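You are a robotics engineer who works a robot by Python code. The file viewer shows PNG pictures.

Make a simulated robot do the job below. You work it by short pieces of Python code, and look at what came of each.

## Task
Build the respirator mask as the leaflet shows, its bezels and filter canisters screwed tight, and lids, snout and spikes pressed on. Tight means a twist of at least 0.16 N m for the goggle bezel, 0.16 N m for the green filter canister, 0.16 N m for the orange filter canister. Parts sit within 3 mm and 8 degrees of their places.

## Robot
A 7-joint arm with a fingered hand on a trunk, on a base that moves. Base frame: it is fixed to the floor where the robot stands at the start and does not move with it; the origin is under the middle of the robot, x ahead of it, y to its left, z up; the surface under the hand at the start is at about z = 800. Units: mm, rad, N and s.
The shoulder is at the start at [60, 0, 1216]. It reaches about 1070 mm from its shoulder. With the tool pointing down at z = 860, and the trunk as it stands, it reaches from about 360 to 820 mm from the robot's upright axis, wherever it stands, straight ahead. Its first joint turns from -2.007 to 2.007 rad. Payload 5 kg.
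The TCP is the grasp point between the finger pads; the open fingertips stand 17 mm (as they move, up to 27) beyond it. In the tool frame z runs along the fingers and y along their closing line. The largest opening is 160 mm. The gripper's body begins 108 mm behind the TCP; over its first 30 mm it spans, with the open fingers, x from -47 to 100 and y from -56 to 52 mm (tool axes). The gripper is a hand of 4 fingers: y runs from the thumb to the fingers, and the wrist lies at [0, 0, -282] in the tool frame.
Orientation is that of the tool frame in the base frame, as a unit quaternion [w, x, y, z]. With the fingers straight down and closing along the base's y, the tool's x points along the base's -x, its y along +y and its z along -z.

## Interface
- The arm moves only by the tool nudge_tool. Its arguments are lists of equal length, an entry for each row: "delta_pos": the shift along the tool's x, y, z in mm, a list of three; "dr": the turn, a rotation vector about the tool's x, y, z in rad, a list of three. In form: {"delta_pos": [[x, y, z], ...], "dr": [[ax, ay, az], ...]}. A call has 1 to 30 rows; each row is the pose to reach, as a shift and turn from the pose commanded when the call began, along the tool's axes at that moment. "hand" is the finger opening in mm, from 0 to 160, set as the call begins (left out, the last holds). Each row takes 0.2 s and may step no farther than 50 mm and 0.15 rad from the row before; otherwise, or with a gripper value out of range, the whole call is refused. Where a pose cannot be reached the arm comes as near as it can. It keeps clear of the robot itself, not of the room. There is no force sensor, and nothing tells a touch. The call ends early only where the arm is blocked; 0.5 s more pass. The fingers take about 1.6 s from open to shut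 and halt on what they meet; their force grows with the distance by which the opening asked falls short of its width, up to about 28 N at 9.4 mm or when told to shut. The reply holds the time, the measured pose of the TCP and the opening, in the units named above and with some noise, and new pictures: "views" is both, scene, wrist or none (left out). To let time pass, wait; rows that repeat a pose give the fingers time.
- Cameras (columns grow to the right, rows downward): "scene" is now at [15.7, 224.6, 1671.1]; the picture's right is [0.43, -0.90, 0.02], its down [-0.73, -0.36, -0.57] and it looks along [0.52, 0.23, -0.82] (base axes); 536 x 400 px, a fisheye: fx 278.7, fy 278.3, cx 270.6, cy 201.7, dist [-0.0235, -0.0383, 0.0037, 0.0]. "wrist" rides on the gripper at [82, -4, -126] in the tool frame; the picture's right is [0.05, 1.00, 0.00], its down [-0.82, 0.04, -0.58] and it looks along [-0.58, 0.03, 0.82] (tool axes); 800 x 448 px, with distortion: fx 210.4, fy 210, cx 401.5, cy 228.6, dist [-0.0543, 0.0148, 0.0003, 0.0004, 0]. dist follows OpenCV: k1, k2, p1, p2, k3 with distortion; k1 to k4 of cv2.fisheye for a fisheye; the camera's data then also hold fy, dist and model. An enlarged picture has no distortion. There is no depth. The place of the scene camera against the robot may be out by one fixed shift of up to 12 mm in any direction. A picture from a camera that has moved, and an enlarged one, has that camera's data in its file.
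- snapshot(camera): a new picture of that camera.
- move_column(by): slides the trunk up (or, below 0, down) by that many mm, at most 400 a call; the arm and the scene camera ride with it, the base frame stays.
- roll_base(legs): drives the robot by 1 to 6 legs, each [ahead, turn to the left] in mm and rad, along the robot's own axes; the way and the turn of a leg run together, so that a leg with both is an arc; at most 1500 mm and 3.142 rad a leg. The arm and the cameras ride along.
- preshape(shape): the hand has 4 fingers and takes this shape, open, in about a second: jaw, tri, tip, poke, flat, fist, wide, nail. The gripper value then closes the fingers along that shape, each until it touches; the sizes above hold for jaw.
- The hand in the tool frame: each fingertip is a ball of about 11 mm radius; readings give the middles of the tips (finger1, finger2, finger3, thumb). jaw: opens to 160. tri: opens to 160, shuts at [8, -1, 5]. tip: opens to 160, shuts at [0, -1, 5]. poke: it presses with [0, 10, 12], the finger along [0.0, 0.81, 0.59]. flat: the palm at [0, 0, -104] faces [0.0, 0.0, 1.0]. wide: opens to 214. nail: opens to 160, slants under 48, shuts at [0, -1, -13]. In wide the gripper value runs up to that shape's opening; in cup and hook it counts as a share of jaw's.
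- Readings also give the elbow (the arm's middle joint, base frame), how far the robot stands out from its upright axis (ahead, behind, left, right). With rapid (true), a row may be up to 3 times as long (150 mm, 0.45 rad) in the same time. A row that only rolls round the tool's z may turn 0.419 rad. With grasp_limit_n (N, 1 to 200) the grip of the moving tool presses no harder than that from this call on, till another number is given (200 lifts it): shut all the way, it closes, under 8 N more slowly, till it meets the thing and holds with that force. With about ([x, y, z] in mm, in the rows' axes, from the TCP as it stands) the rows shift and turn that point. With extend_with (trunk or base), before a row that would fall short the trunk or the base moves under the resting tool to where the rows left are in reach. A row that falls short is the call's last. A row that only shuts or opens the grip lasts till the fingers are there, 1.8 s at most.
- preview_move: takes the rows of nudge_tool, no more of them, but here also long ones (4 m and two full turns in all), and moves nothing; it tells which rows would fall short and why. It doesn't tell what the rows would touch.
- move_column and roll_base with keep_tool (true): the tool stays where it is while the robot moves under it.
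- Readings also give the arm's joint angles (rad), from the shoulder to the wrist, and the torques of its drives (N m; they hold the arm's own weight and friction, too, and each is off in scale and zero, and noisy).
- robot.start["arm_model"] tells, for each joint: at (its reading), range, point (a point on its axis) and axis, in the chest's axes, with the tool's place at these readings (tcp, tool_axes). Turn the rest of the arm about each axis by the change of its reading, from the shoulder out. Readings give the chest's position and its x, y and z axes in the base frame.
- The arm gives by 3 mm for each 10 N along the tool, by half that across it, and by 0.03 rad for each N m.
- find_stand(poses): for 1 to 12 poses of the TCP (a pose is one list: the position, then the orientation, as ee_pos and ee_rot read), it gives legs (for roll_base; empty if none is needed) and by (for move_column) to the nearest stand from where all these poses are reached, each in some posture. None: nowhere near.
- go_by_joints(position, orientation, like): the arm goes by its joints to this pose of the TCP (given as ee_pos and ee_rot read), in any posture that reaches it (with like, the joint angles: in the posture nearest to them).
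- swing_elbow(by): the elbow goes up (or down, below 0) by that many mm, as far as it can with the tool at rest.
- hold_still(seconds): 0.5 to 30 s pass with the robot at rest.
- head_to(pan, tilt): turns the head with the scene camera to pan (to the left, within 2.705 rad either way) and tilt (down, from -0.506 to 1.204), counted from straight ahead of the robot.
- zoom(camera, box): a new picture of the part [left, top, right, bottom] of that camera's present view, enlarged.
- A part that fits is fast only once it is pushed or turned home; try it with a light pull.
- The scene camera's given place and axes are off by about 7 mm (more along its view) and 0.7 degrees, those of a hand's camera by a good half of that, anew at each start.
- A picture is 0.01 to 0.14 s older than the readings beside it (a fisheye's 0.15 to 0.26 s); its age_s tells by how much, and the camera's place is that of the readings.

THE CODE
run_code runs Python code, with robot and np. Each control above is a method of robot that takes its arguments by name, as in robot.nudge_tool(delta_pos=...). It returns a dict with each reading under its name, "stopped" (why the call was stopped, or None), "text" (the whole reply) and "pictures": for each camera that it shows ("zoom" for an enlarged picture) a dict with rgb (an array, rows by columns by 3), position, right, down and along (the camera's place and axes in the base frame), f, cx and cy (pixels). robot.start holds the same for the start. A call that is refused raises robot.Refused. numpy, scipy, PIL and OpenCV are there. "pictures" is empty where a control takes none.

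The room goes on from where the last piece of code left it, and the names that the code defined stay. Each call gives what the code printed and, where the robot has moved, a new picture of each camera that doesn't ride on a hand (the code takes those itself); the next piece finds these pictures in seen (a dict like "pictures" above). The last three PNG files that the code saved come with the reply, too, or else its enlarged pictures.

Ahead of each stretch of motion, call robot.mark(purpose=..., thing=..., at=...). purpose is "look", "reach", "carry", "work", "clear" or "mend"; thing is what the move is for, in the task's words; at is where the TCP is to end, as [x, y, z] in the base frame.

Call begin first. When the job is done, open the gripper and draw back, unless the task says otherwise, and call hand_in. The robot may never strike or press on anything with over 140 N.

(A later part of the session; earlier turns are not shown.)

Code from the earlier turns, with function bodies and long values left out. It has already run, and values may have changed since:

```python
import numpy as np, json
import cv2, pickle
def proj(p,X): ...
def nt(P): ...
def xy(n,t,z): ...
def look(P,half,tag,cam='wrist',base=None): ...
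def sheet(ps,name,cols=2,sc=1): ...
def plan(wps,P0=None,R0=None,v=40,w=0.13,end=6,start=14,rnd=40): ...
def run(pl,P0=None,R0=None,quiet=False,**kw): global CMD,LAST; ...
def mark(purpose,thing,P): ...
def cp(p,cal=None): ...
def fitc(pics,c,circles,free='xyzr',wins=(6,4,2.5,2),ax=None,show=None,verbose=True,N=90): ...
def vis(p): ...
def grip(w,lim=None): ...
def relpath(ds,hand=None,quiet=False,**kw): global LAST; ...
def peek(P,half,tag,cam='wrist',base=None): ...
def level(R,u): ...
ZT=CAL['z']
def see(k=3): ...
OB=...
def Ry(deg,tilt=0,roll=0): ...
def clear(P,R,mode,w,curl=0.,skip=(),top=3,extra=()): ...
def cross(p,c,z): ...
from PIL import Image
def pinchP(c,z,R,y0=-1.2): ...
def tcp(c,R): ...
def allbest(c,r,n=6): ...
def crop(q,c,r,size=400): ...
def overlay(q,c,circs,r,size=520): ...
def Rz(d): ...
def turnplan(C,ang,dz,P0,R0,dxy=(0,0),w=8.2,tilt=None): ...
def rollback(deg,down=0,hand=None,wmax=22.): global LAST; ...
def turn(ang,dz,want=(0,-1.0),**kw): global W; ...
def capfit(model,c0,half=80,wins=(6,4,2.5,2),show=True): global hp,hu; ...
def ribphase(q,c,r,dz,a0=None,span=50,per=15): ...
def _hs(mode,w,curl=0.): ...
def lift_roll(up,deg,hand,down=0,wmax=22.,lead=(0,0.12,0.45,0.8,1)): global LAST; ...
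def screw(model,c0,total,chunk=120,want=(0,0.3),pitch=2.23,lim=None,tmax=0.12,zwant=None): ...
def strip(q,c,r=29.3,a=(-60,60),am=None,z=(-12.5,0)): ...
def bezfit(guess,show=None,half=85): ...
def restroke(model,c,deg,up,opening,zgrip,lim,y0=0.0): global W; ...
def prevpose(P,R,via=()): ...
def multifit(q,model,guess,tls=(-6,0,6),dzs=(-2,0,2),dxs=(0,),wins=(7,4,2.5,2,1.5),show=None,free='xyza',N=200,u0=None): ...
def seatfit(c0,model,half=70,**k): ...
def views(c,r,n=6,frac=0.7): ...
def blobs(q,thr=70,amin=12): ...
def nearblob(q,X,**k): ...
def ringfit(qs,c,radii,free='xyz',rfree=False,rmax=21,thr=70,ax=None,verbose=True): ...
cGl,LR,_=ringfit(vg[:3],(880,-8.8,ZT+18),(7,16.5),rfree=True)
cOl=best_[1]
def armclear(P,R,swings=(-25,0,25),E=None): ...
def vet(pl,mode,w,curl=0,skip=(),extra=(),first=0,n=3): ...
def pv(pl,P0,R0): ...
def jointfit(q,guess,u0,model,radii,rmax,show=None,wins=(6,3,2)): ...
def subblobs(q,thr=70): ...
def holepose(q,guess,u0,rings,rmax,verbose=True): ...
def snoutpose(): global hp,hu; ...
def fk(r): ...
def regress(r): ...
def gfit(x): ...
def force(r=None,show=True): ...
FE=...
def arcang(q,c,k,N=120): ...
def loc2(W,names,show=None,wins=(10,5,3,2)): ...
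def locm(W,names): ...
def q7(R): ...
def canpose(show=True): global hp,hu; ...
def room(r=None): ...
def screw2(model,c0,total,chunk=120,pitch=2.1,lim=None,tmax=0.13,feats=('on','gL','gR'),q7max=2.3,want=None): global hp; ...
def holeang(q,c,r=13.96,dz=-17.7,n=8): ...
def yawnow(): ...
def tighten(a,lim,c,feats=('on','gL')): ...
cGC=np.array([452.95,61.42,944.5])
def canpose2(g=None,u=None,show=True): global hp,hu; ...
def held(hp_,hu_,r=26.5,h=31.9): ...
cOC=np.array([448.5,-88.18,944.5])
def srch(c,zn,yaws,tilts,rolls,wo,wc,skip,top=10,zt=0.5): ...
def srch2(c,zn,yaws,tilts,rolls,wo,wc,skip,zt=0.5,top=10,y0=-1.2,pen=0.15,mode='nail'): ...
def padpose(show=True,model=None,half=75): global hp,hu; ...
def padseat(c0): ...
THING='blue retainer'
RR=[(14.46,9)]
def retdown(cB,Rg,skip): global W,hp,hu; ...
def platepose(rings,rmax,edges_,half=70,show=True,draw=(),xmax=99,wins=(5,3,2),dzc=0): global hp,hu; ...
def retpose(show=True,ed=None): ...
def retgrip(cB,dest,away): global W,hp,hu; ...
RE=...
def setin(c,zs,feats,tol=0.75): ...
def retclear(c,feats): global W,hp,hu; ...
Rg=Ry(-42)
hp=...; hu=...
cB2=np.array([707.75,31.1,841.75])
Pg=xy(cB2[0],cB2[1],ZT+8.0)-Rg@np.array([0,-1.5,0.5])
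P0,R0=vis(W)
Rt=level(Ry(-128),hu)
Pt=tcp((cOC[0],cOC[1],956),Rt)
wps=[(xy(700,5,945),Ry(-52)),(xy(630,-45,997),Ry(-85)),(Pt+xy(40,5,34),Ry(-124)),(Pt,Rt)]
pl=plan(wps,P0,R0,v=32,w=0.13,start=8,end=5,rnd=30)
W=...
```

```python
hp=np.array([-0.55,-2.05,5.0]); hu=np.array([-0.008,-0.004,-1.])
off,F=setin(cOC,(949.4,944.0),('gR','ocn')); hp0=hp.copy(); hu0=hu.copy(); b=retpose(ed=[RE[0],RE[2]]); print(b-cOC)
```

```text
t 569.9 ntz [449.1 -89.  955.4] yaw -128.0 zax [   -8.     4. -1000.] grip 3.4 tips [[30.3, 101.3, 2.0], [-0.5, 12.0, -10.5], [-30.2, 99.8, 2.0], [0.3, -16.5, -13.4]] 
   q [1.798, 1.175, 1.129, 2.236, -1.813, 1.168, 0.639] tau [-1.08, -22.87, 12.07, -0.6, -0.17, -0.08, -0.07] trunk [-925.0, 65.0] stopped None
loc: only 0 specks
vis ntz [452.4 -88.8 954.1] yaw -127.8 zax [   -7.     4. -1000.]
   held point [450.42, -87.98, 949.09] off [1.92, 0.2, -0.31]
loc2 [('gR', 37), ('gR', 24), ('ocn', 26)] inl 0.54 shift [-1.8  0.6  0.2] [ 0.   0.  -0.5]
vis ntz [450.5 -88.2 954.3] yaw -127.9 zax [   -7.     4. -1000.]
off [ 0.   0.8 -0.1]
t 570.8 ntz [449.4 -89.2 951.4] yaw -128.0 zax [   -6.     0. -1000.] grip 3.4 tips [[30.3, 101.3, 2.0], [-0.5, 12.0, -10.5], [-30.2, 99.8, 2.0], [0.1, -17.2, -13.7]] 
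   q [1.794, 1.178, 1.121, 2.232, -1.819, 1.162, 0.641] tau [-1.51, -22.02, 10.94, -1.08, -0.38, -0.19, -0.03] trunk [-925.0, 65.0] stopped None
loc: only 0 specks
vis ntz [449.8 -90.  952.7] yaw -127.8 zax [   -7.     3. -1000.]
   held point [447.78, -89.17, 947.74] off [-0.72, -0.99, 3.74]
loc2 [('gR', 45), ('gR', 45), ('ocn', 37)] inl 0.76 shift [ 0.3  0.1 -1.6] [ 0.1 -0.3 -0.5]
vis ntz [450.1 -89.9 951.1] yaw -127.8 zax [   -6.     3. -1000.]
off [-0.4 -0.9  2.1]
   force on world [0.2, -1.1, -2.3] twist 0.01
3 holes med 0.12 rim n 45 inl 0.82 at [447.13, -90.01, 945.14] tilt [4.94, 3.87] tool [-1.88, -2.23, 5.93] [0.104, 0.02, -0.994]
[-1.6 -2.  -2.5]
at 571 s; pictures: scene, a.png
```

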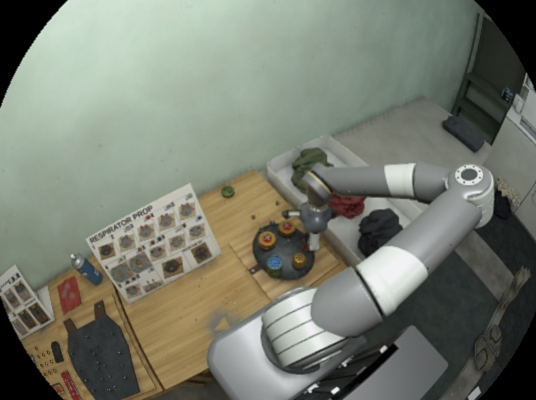

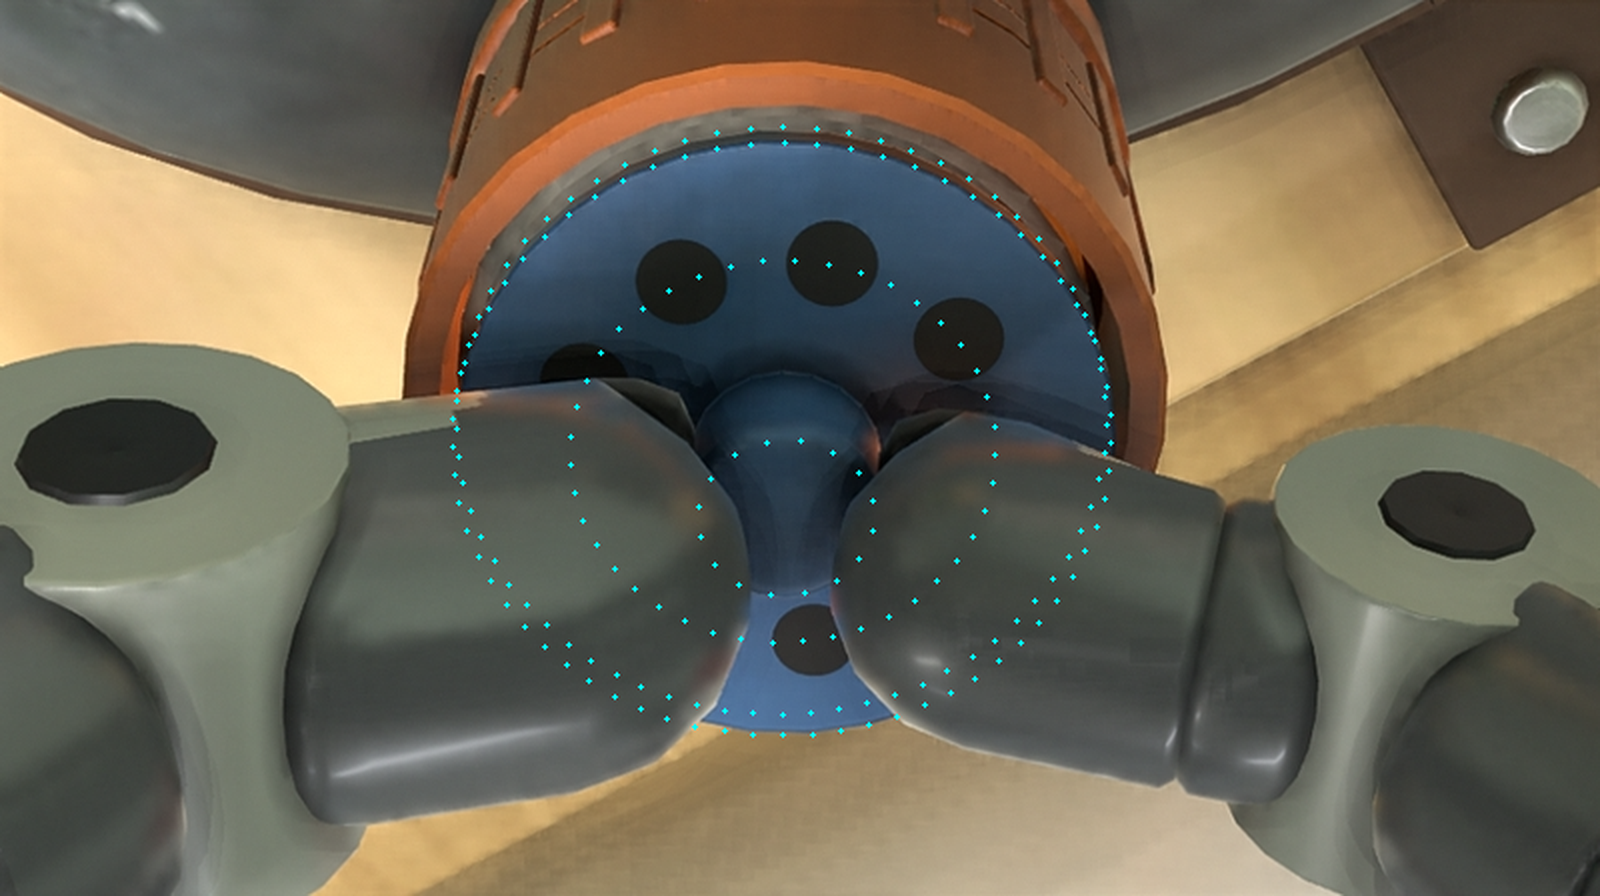

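```python
mark('mend',THING,xy(cOC[0],cOC[1],949.5))
relpath([(0.3,0.4,0.7),(1.2,1.55,0.7)]); W=see(); loc2(W,('gR','ocn'),wins=(16,10,5,3,2)); b=retpose(ed=[RE[0],RE[2]]); print(b-cOC); force()
```

```text
t 571.5 ntz [449.2 -88.3 951.2] yaw -128.1 zax [   -6.     4. -1000.] grip 3.4 tips [[30.3, 101.3, 2.0], [-0.5, 12.0, -10.5], [-30.2, 99.8, 2.0], [0.5, -16.3, -14.1]] 
   q [1.789, 1.18, 1.119, 2.236, -1.822, 1.161, 0.651] tau [-1.32, -23.01, 12.13, -0.54, -0.23, -0.13, -0.03] trunk [-925.0, 65.0] stopped None
loc: only 0 specks
vis ntz [451.4 -88.  950.3] yaw -127.9 zax [   -7.     5. -1000.]
loc2 [('gR', 45), ('gR', 46), ('ocn', 39)] inl 0.77 shift [-0.6  0.5 -0.6] [0.2 0.2 0.5]
vis ntz [450.8 -87.6 949.7] yaw -127.9 zax [   -7.     5. -1000.]
2 holes med 0.09 rim n 30 inl 0.67 at [448.48, -87.51, 944.51] tilt [2.03, 5.16] tool [-1.34, -1.83, 5.18] [0.092, -0.036, -0.995]
[-0.1  0.4 -3.1]
   force on world [-0.1, -0.5, 2.0] twist 0.00
at 572 s; pictures: scene, a.png
```

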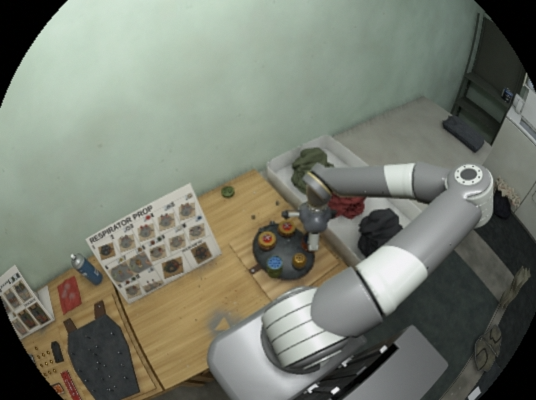

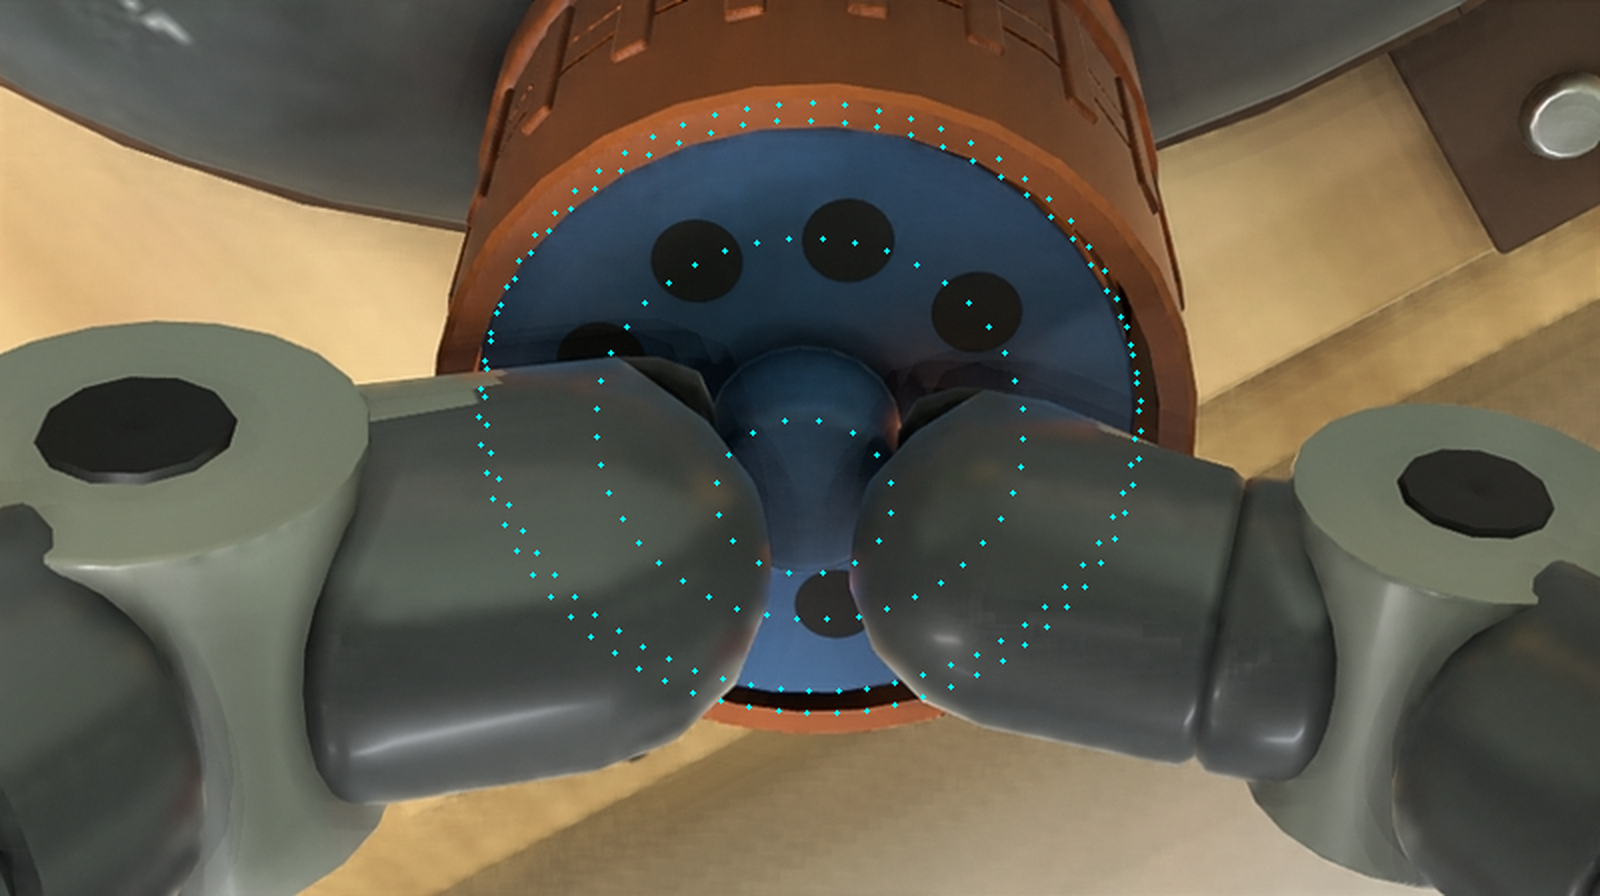

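```python
retclear(cOC,('gR','oc'))
```

```text
t 574.1 ntz [449.9 -86.9 985.3] yaw -127.9 zax [   -5.     3. -1000.] grip 18.9 tips [[30.1, 124.9, -15.0], [-0.9, 21.3, -10.9], [-30.3, 122.7, -12.4], [-0.1, -22.7, -13.1]] 
   q [1.829, 1.124, 1.201, 2.253, -1.744, 1.203, 0.597] tau [-1.7, -21.34, 11.82, -1.68, -0.19, -0.11, -0.04] trunk [-925.0, 65.0] stopped None
loc: only 2 specks
vis ntz [450.9 -88.5 985.1] yaw -127.9 zax [   -7.     2. -1000.]
loc2 [('gR', 40), ('gR', 38), ('oc', 60), ('oc', 60), ('oc', 29)] inl 0.89 shift [ 0.2  0.5 -0.2] [ 0.1  0.1 -0.3]
vis ntz [451.1 -88.  984.9] yaw -127.9 zax [   -8.     2. -1000.]
holes 9 rms px 0.12 centre [448.07, -87.13, 943.5] tilt [0.12, -0.08] in tool [-1.02, -2.6, 41.45] [-0.003, -0.005, -1.0]
at 574 s; pictures: scene, a.png
```

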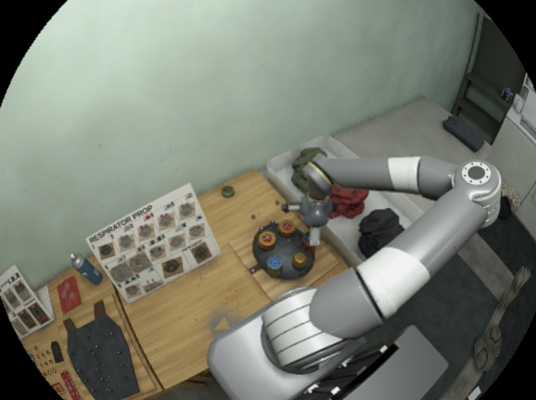

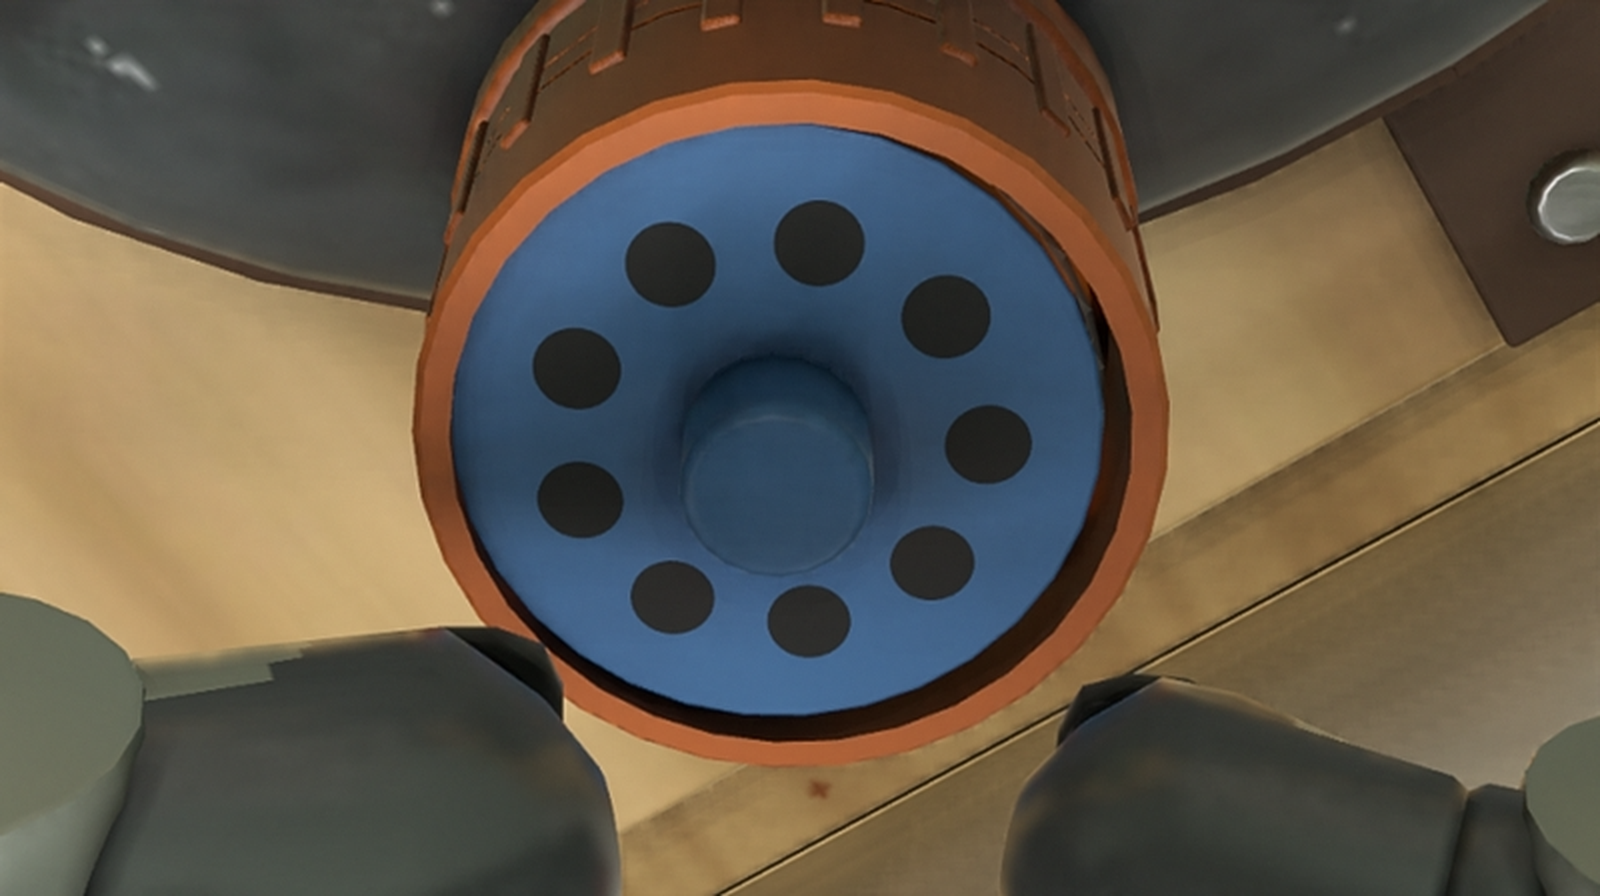

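```python
OB['oknob']=[448.1,-87.3,6.6,952.6]; THING='green lid'
print(OB['glid'],OB['olid'],cGl,cOl)
srch2(cGl,ZT+15.6,range(-10,31,5),(0,2,4),(0,),60,52,('glid',),zt=0,top=5)
Rg=Ry(12,2.5); Pg=xy(cGl[0],cGl[1],ZT+15.6)-Rg@np.array([0,-1.5,0])
P0,R0=vis(W)
pl=plan([(xy(590,-70,1003),Ry(-80)),(xy(760,-35,965),Ry(-15,1)),(Pg+xy(-25,-5,50),Ry(8,2.5)),(Pg+xy(-3,0,26),Rg)],P0,R0,v=38,w=0.14,start=10,end=6,rnd=35)
LR=[(6.99,5),(16.97,10)]
if vet(pl,'nail',60,n=4)>6 and pv(pl,P0,R0):
    mark('reach',THING,Pg); run(pl,P0,R0,hand=60.); W=see()
    q=cp(look(xy(*cGl),85,W['tag'],base=W)); P,R=vis(W)
    hp,hu=holepose(q,R.T@(xy(*cGl)-P),R.T@np.array([0,0,1.]),LR,21); sheet([q,W],'a.png')
```

```text
[879.7, -8.8, 28.8, 856.8] [893.8, 373.7, 28.8, 856.8] [879.7  -8.8 856.8] [893.8 373.7 856.8]
(20, 4, 0, [('box/wall', 12.0), ('box/wall', 12.0), ('box/wall', 12.0), ('box/wall', 12.0)])
(15, 4, 0, [('box/wall', 10.8), ('box/wall', 10.8), ('box/wall', 10.8), ('box/wall', 10.8)])
(25, 4, 0, [('palm/wall', 10.5), ('palm/wall', 10.5), ('palm/wall', 10.5), ('palm/wall', 10.5)])
(10, 4, 0, [('box/wall', 10.0), ('box/wall', 10.0), ('box/wall', 10.0), ('box/wall', 10.0)])
(5, 4, 0, [('box/wall', 9.4), ('box/wall', 9.4), ('box/wall', 9.4), ('box/wall', 9.4)])
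22 rows [(('box/wall', 9.0), 21), (('box/wall', 12.7), 20), (('box/wall', 19.5), 19), (('thumbnail/oknob', 28.9), 2)] arm/leaflet 127.2
every row is in reach
t 579.0 ntz [875.5  -8.6 882.1] yaw 11.8 zax [  38.    9. -999.] grip 60.1 tips [[30.1, 124.9, -15.0], [0.3, 40.6, -2.7], [-30.3, 122.7, -12.4], [0.5, -43.5, -4.5]] 
   q [0.688, 1.536, 1.03, 0.92, -1.562, 1.333, -2.037] tau [-0.8, -38.01, 10.96, -3.39, -0.12, -0.1, -0.04] trunk [-925.0, 65.0] stopped None
loc 14 specks, good 14 shift [-0.2  0.2  0.4] [0.3 0.7 0.6] sd [0.12, 0.09, 0.03]
vis ntz [875.9  -7.3 881.4] yaw 11.8 zax [  40.   10. -999.]
holes 15 rms px 0.02 centre [882.81, -10.76, 856.79] tilt [0.03, -0.01] in tool [-5.09, -4.81, 24.81] [-0.042, 0.001, -0.999]
at 579 s; pictures: scene, a.png
```

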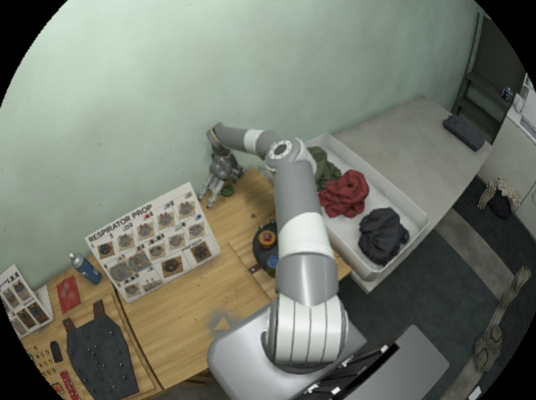

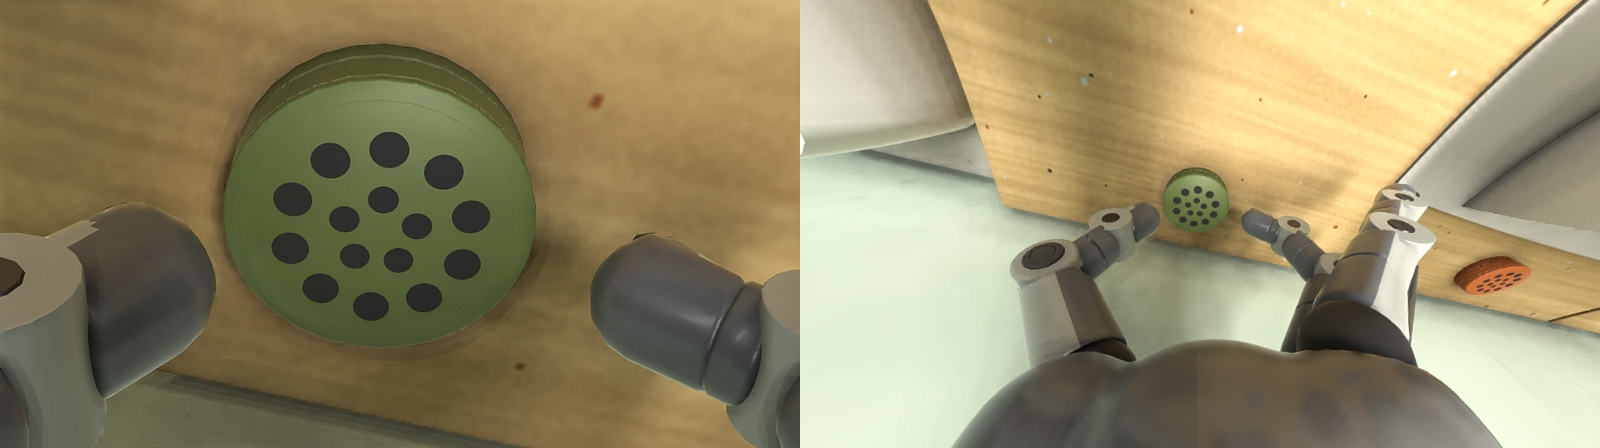

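```python
cGl=np.array([882.81,-10.76,856.8]); OB['glid']=[882.8,-10.8,28.8,856.8]; sh=[]
LM=[dict(r=28.7,dz=-2.1,arc='far',w=85,fr=True),dict(r=28.7,dz=-2.1,arc='near',w=70,fr=False,fz=True,thr=2),dict(r=28.7,dz=-18,arc='near',w=60,fz=True,fr=False)]
fitc([q],cGl,LM,free='',wins=(5,3,2),N=200,show=sh); sheet(sh,'b.png',cols=1,sc=1.6)
Rg=Ry(15,4.5); Pg=xy(cGl[0],cGl[1],ZT+15.4)-Rg@np.array([0,-1.8,0])
P0,R0=vis(W); pl=plan([(Pg+xy(-0.5,0,15),Rg),(Pg,Rg)],P0,R0,v=10,start=7,end=2.5,rnd=6)
if vet(pl,'nail',60,n=3,skip=('glid',))>5 and pv(pl,P0,R0):
    run(pl,P0,R0); W=see(); P,R=vis(W); q=cp(peek(xy(*cGl),95,W['tag'],base=W))
    hp,hu=holepose(q,R.T@(xy(*cGl)-P),R.T@np.array([0,0,1.]),LR,21); force(); print('TCP over table %.1f'%(P[2]-ZT),'at nail level',hp-8*hu)
    Image.fromarray(q['rgb']).resize((1600,896),Image.LANCZOS).save('a.png')
```

```text
centre [882.81, -10.76, 856.8] r,dz [(28.75, -2.1), (28.7, -1.92), (28.7, -17.94)]  n 234 inl 0.79 mad 0.41
5 rows [(('box/wall', 9.3), 4), (('box/wall', 9.4), 0), (('box/wall', 9.4), 3)] arm/leaflet 116.7
every row is in reach
t 580.5 ntz [882.5 -10.2 854.5] yaw 15.0 zax [  82.   23. -996.] grip 60.1 tips [[30.1, 124.9, -15.0], [0.3, 40.6, -2.7], [-30.3, 122.7, -12.4], [0.5, -43.5, -4.5]] 
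   q [0.695, 1.581, 1.031, 0.908, -1.559, 1.25, -2.073] tau [-1.59, -36.97, 10.83, -3.46, 0.11, 0.02, -0.08] trunk [-918.0, 72.0] stopped None
loc 8 specks, good 8 shift [-1.5 -0.5 -0. ] [-1.4  1.4 -0.3] sd [0.1, 0.06, 0.05]
vis ntz [881.6  -8.3 854.5] yaw 15.1 zax [  83.   21. -996.]
holes 15 rms px 0.03 centre [882.45, -10.28, 856.86] tilt [-0.02, -0.03] in tool [-0.48, -2.16, -2.34] [-0.085, -0.002, -0.996]
   force on world [-0.9, 0.1, 2.4] twist -0.03
TCP over table 15.9 at nail level [ 0.2 -2.1  5.6]
at 581 s; pictures: scene, b.png, a.png
```

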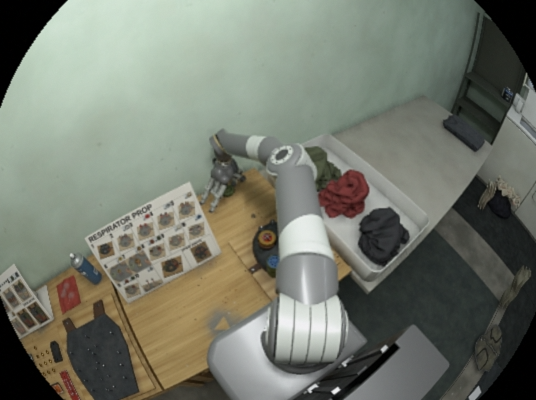

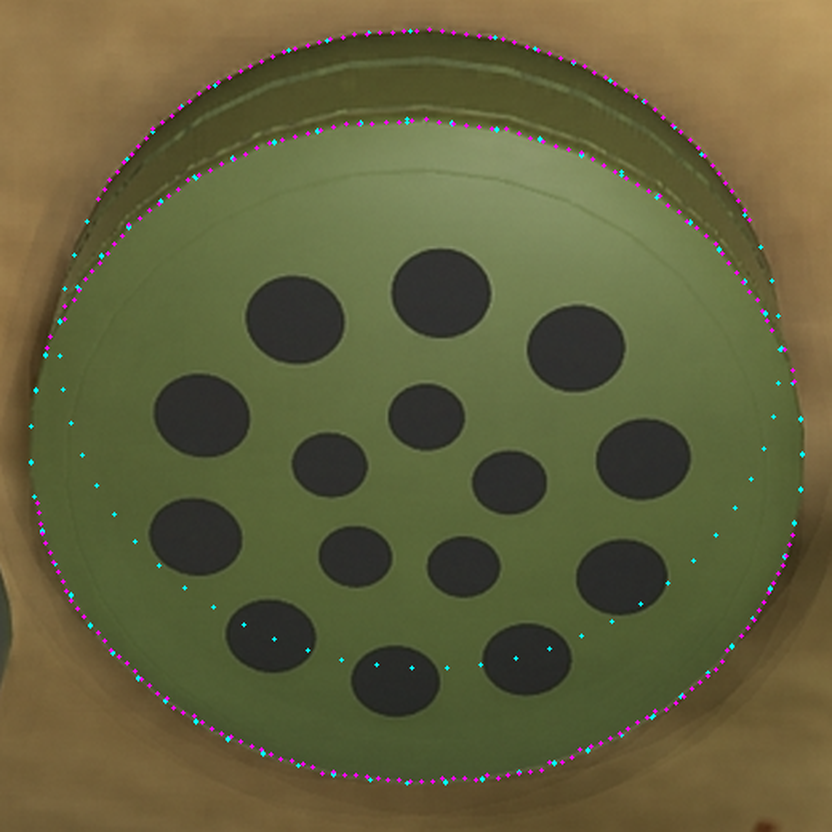

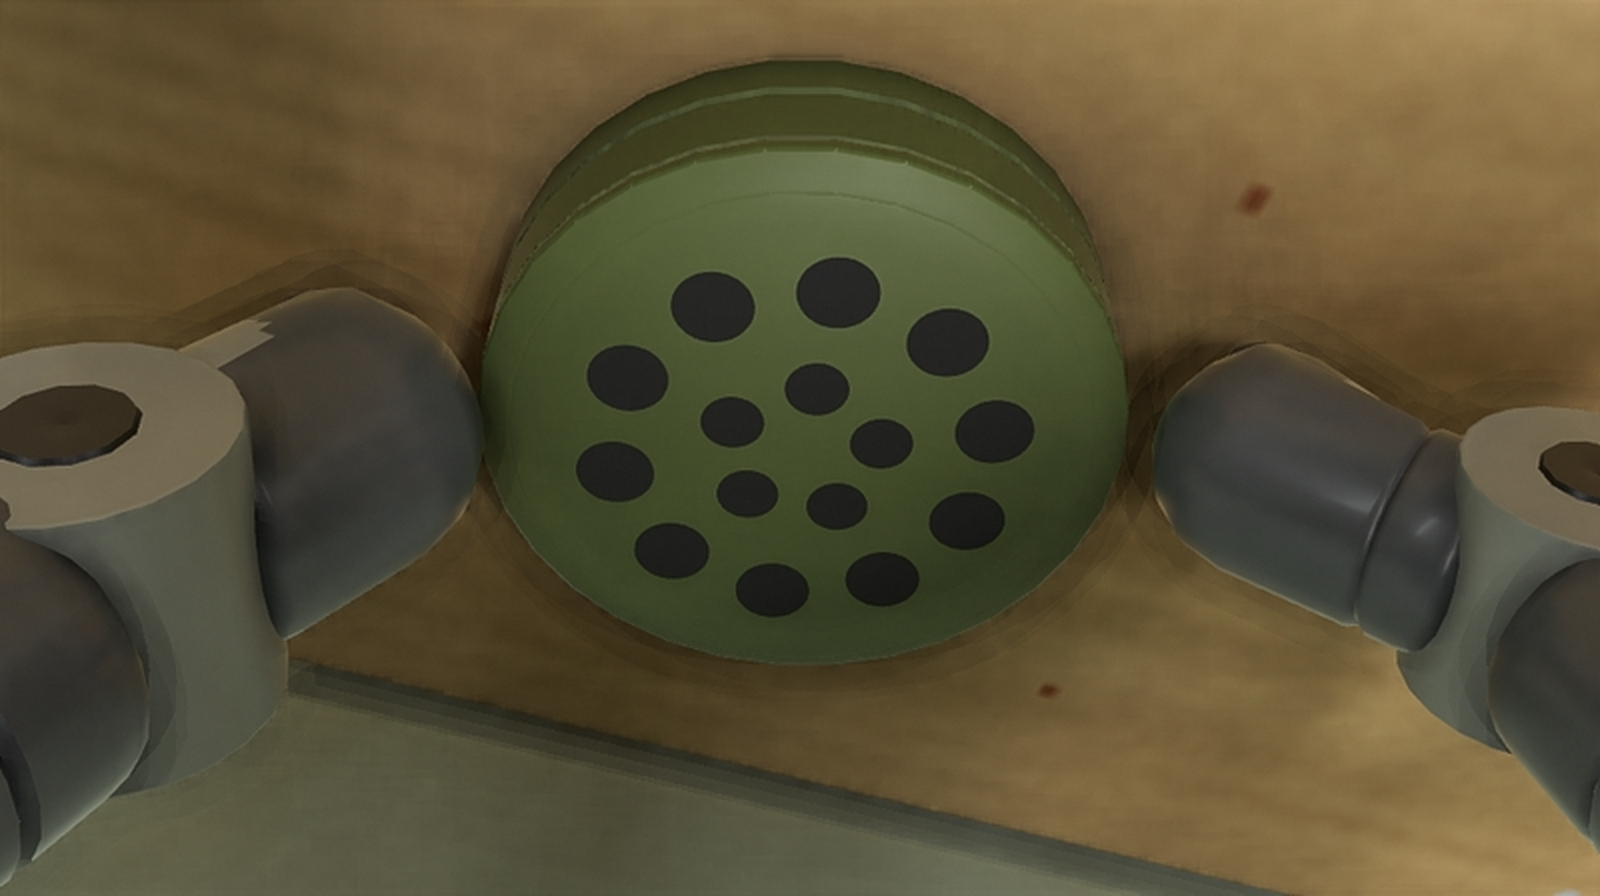

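```python
def lidpose(show=True,half=90):
    global hp,hu
    P,R=vis(W); q=cp(peek(P+R@(hp+[0,0,4]),half,W['tag'],base=W)); hp,hu=holepose(q,hp,hu,LR,21)
    if show: Image.fromarray(q['rgb']).resize((1600,896),Image.LANCZOS).save('a.png')
    return nt(P+R@(hp-18.2*hu))
grip(0,7); mark('carry',THING,xy(cGC[0],cGC[1],955))
relpath([(0,0,0),(0,0,0),(0,0,2),(-0.5,0,6),(-1.5,0,13),(-4,0,22),(-9,0,31)]); W=see(); OB.pop('glid',None); b=lidpose(); force()
```

```text
t 581.4 ntz [882.4 -10.  854.4] yaw 15.0 zax [  82.   23. -996.] grip 46.7 tips [[30.1, 124.9, -15.0], [0.2, 32.6, -10.7], [-30.0, 121.2, -11.6], [0.1, -37.9, -14.5]] 
   q [0.693, 1.581, 1.031, 0.906, -1.559, 1.25, -2.073] tau [-0.93, -37.45, 10.87, -3.46, 0.06, 0.02, -0.11] trunk [-918.0, 72.0] stopped None
t 583.4 ntz [870.8  -8.8 886.6] yaw 15.0 zax [  84.   21. -996.] grip 45.6 tips [[29.8, 94.9, 5.3], [0.2, 32.6, -10.7], [-29.6, 101.1, 1.4], [0.0, -37.8, -10.5]] 
   q [0.744, 1.506, 1.028, 1.026, -1.548, 1.255, -2.028] tau [-1.47, -36.59, 11.79, -3.74, 0.03, -0.03, -0.08] trunk [-918.0, 72.0] stopped None
loc 15 specks, good 15 shift [-1.5 -1.5 -0.1] [0.6 0.8 2. ] sd [0.12, 0.11, 0.02]
vis ntz [870.9  -7.8 885.6] yaw 15.1 zax [  83.   20. -996.]
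holes 15 rms px 0.04 centre [871.67, -9.85, 886.94] tilt [0.5, -1.02] in tool [-0.35, -2.22, -1.34] [-0.089, -0.022, -0.996]
   force on world [-0.7, -0.1, 2.3] twist -0.04
at 583 s; pictures: scene, a.png
```

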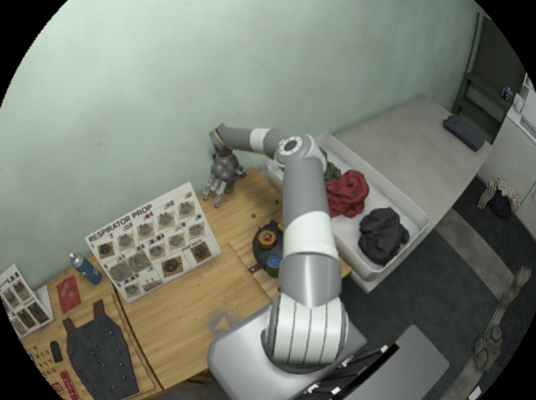

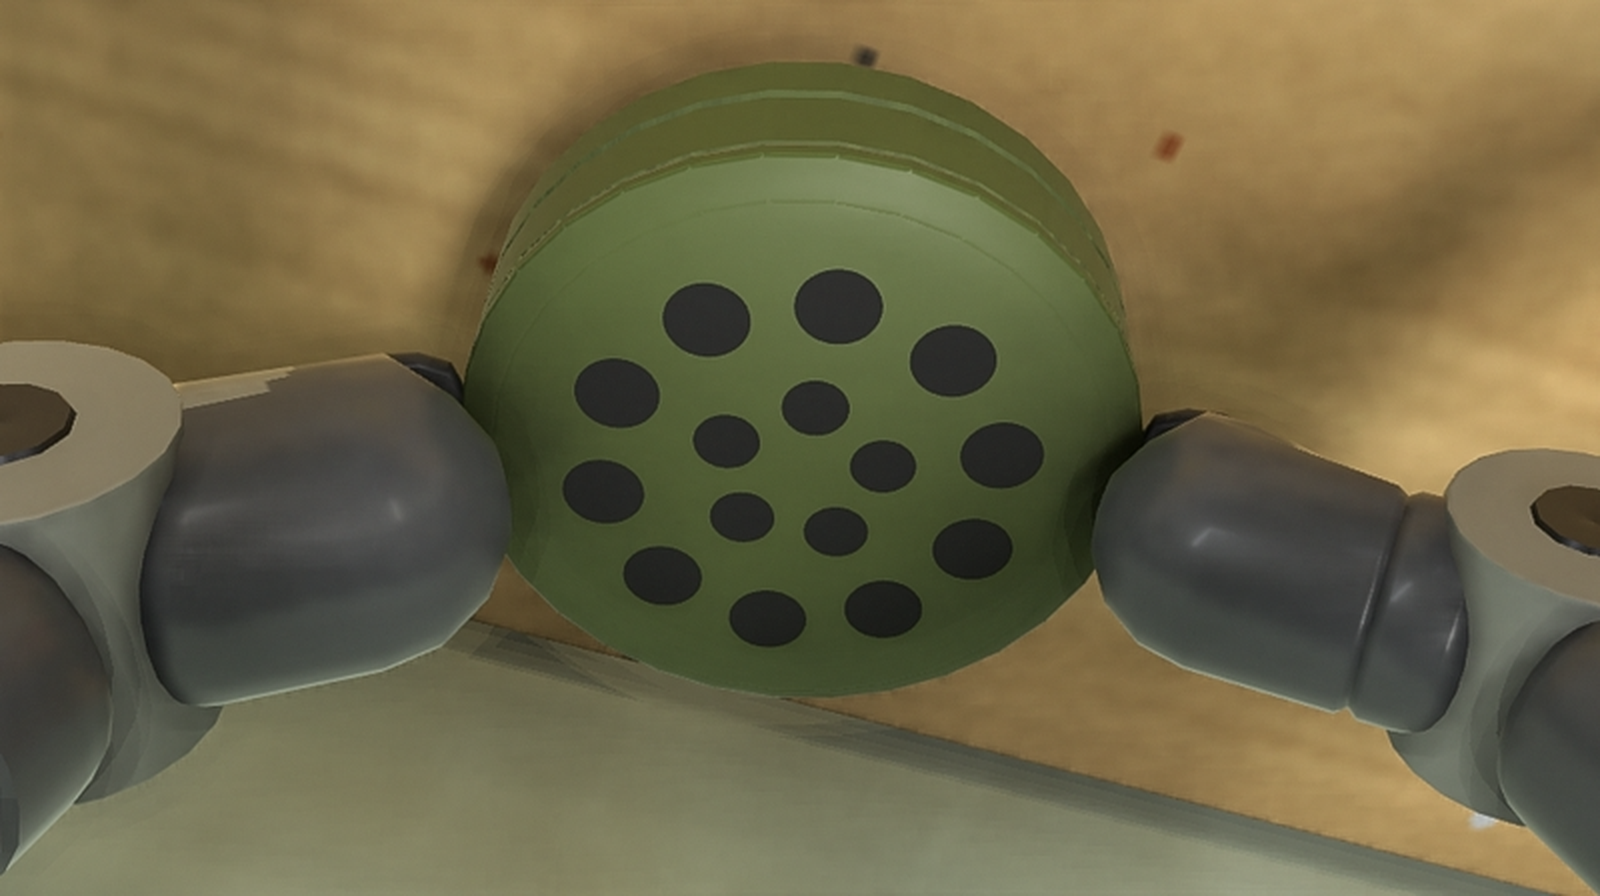

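```python
P,R=vis(W); ims=[]
for sgn in (-1,1):
    e=hp-2.1*hu+np.array([0,28.7*sgn,0]); q=cp(peek(P+R@(e+[2,0,1]),34,W['tag'],base=W)); im=q['rgb'].copy()
    for dz in (0,2,4,6):
        for x in (0,4):
            u=proj(q,(P+R@(e+[x-e[0],0,dz]))[None])[0]; cv2.circle(im,(int(u[0]),int(u[1])),2,(0,255,255) if x==0 else (255,0,255),-1)
    ims.append(im)
sheet(ims,'a.png',cols=1,sc=1.6)
```

```text
at 583 s; pictures: a.png
```

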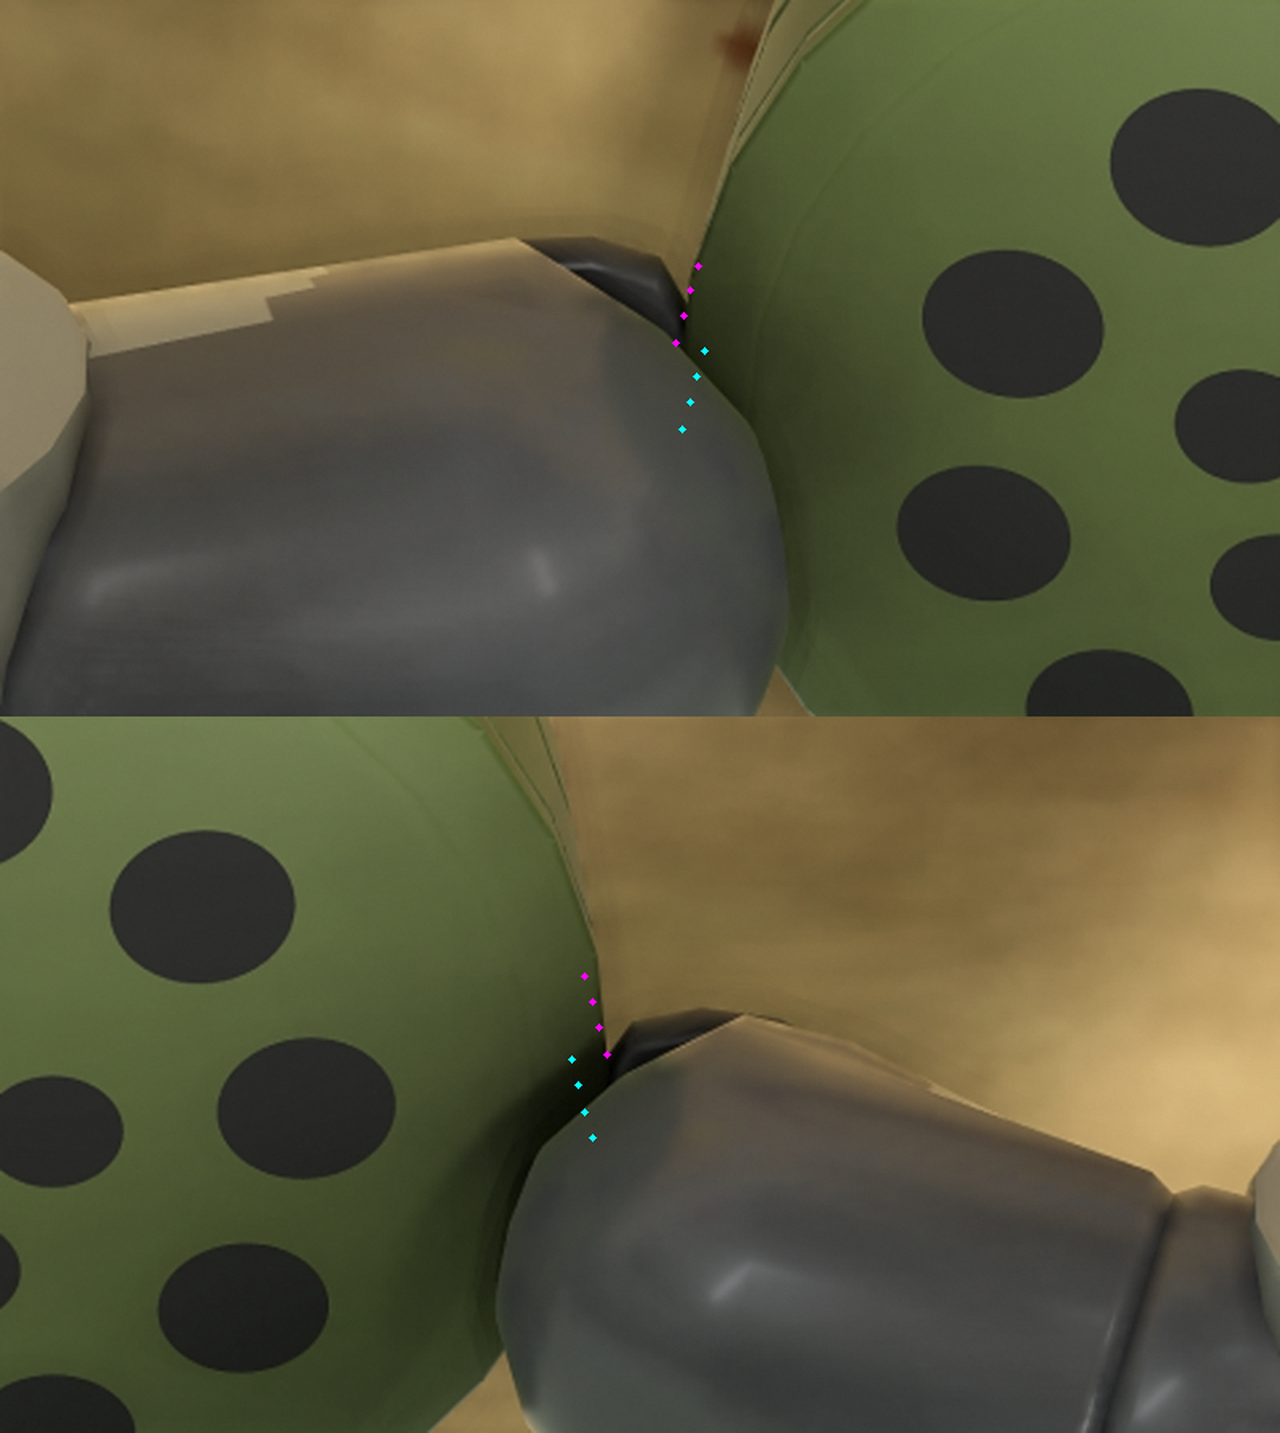

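```python
hp0=hp.copy(); hu0=hu.copy(); P0,R0=vis(W)
Rm=level(Ry(18,5),hu)
pl=plan([(xy(775,12,890),Rm)],P0,R0,v=26,start=9,end=10)
if vet(pl,'nail',48,curl=1,extra=held(hp,hu,28.8,18.2),n=3)>5:
    run(pl,P0,R0); W=see(); b=lidpose(); print('creep',(hp-hp0).round(2),(hu-hu0).round(3))
```

```text
6 rows [(('spare/table', 29.6), 0), (('spare/table', 30.1), 1), (('spare/table', 30.7), 2)] arm/leaflet 112.4
t 585.0 ntz [778.6  12.  890.4] yaw 18.1 zax [  90.   14. -996.] grip 45.6 tips [[29.8, 94.9, 5.3], [0.5, 32.6, -11.5], [-29.6, 101.1, 1.4], [0.0, -37.8, -10.5]] 
   q [0.96, 1.405, 1.023, 1.501, -1.669, 1.126, -1.777] tau [-1.42, -31.45, 13.77, -2.47, -0.07, -0.11, -0.04] trunk [-918.0, 72.0] stopped None
loc 16 specks, good 16 shift [ 1.1 -0.4 -0.3] [-1.1 -1.7 -0.1] sd [0.08, 0.09, 0.06]
vis ntz [777.3  11.9 890.2] yaw 18.2 zax [  89.   11. -996.]
holes 15 rms px 0.06 centre [778.23, 9.83, 891.58] tilt [0.17, -0.18] in tool [-0.36, -2.26, -1.29] [-0.09, -0.021, -0.996]
creep [-0.  -0.   0.1] [-0.  0.  0.]
at 585 s; pictures: scene, a.png
```

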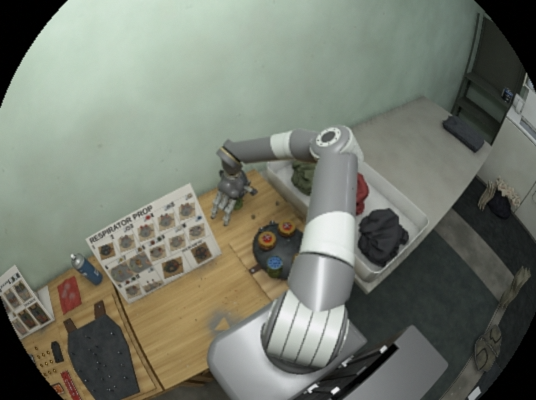

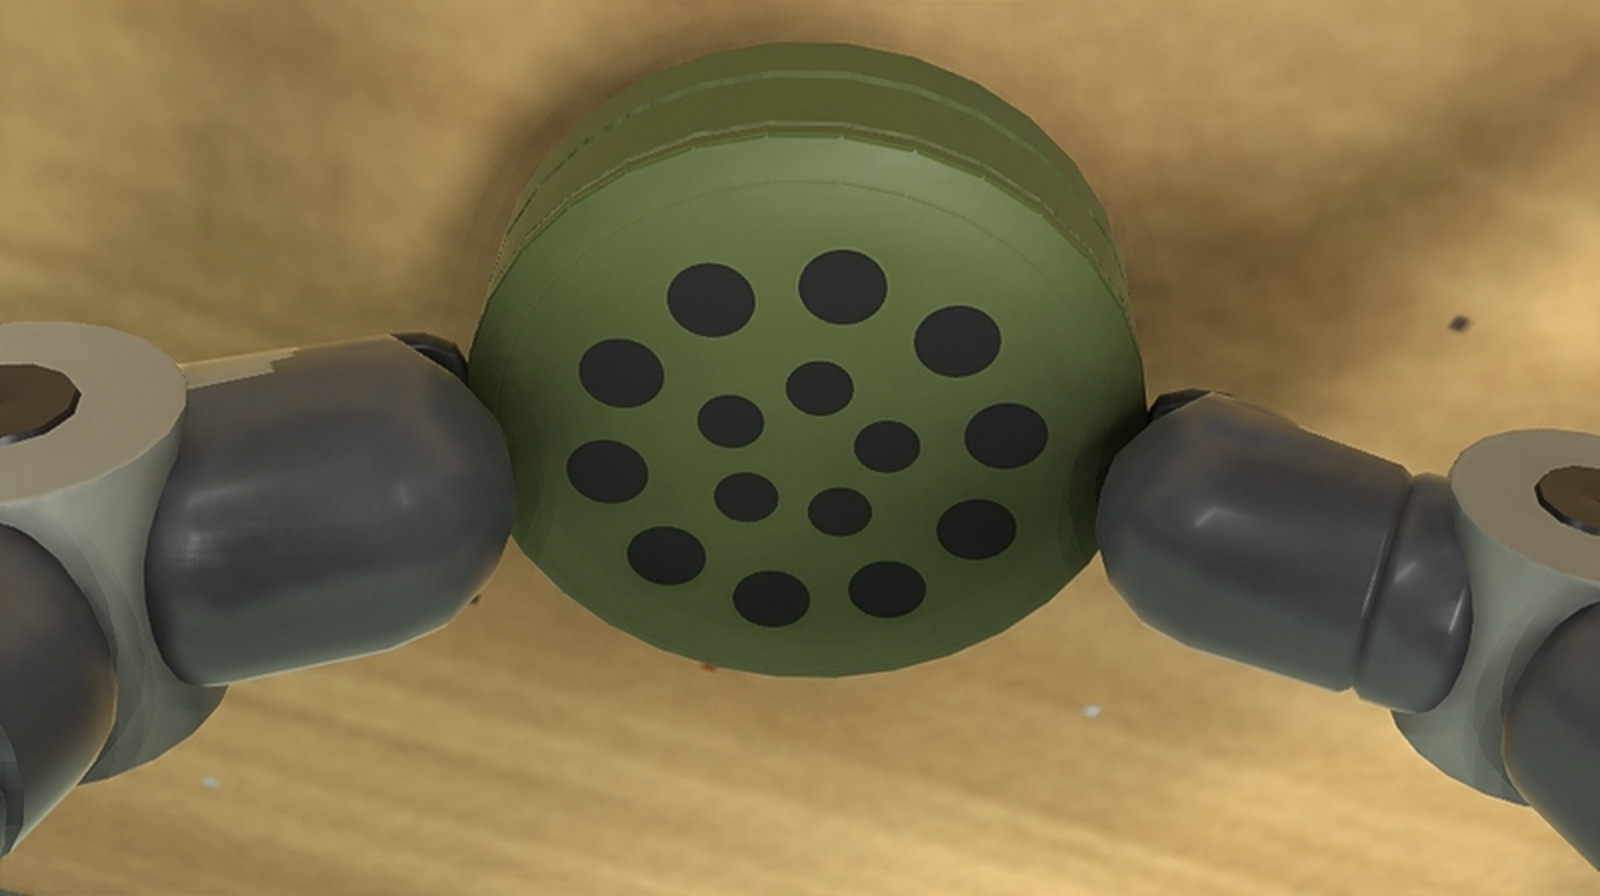

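```python
P0,R0=vis(W)
Rt=level(Ry(25,5),hu); Pt=tcp((cGC[0],cGC[1],972),Rt)
pl=plan([(xy(680,18,975),Rm),(xy(590,35,1002),level(Ry(22,5),hu)),(Pt+xy(25,-3,22),Rt),(Pt,Rt)],P0,R0,v=26,start=7,end=5,rnd=30)
if vet(pl,'nail',48,curl=1,extra=held(hp,hu,28.8,18.2),n=3)>5 and pv(pl,P0,R0):
    run(pl,P0,R0); W=see(); loc2(W,('gL','gR','oc'),wins=(16,10,5,3,2)); b=lidpose(); print('bottom',b,'off',b-cGC); force()
```

```text
18 rows [(('held/gcan', 9.3), 17), (('held/gknob', 12.1), 15), (('held/gknob', 12.5), 16)] arm/leaflet 115.9
every row is in reach
t 589.1 ntz [451.8  61.4 971.4] yaw 25.0 zax [  89.   19. -996.] grip 45.3 tips [[29.8, 94.9, 5.3], [0.5, 32.6, -11.5], [-29.6, 101.1, 1.4], [0.0, -37.8, -10.5]] 
   q [1.63, 1.021, 1.126, 2.564, -1.918, 0.939, -1.421] tau [-1.53, -18.88, 9.48, -0.32, -0.07, -0.06, -0.08] trunk [-925.0, 65.0] stopped None
loc 20 specks, good 20 shift [-0.1 -0.2  0.8] [-0.6  0.1 -0.3] sd [0.19, 0.11, 0.23]
vis ntz [452.6  62.4 970.5] yaw 25.0 zax [  89.   17. -996.]
loc2 [('gL', 17), ('gL', 36), ('gR', 59), ('gR', 38), ('oc', 60), ('oc', 60), ('oc', 33)] inl 0.86 shift [ 0.1 -0.1 -0. ] [ 0.   0.1 -0.3]
vis ntz [452.7  62.3 970.5] yaw 25.0 zax [  89.   17. -996.]
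holes 12 rms px 0.05 centre [454.06, 60.33, 971.73] tilt [-0.01, 0.09] in tool [-0.5, -2.35, -1.13] [-0.088, -0.021, -0.996]
bottom [454.1  60.3 953.5] off [ 1.1 -1.1  9. ]
   force on world [-0.7, -0.5, 3.2] twist -0.02
at 589 s; pictures: scene, a.png
```

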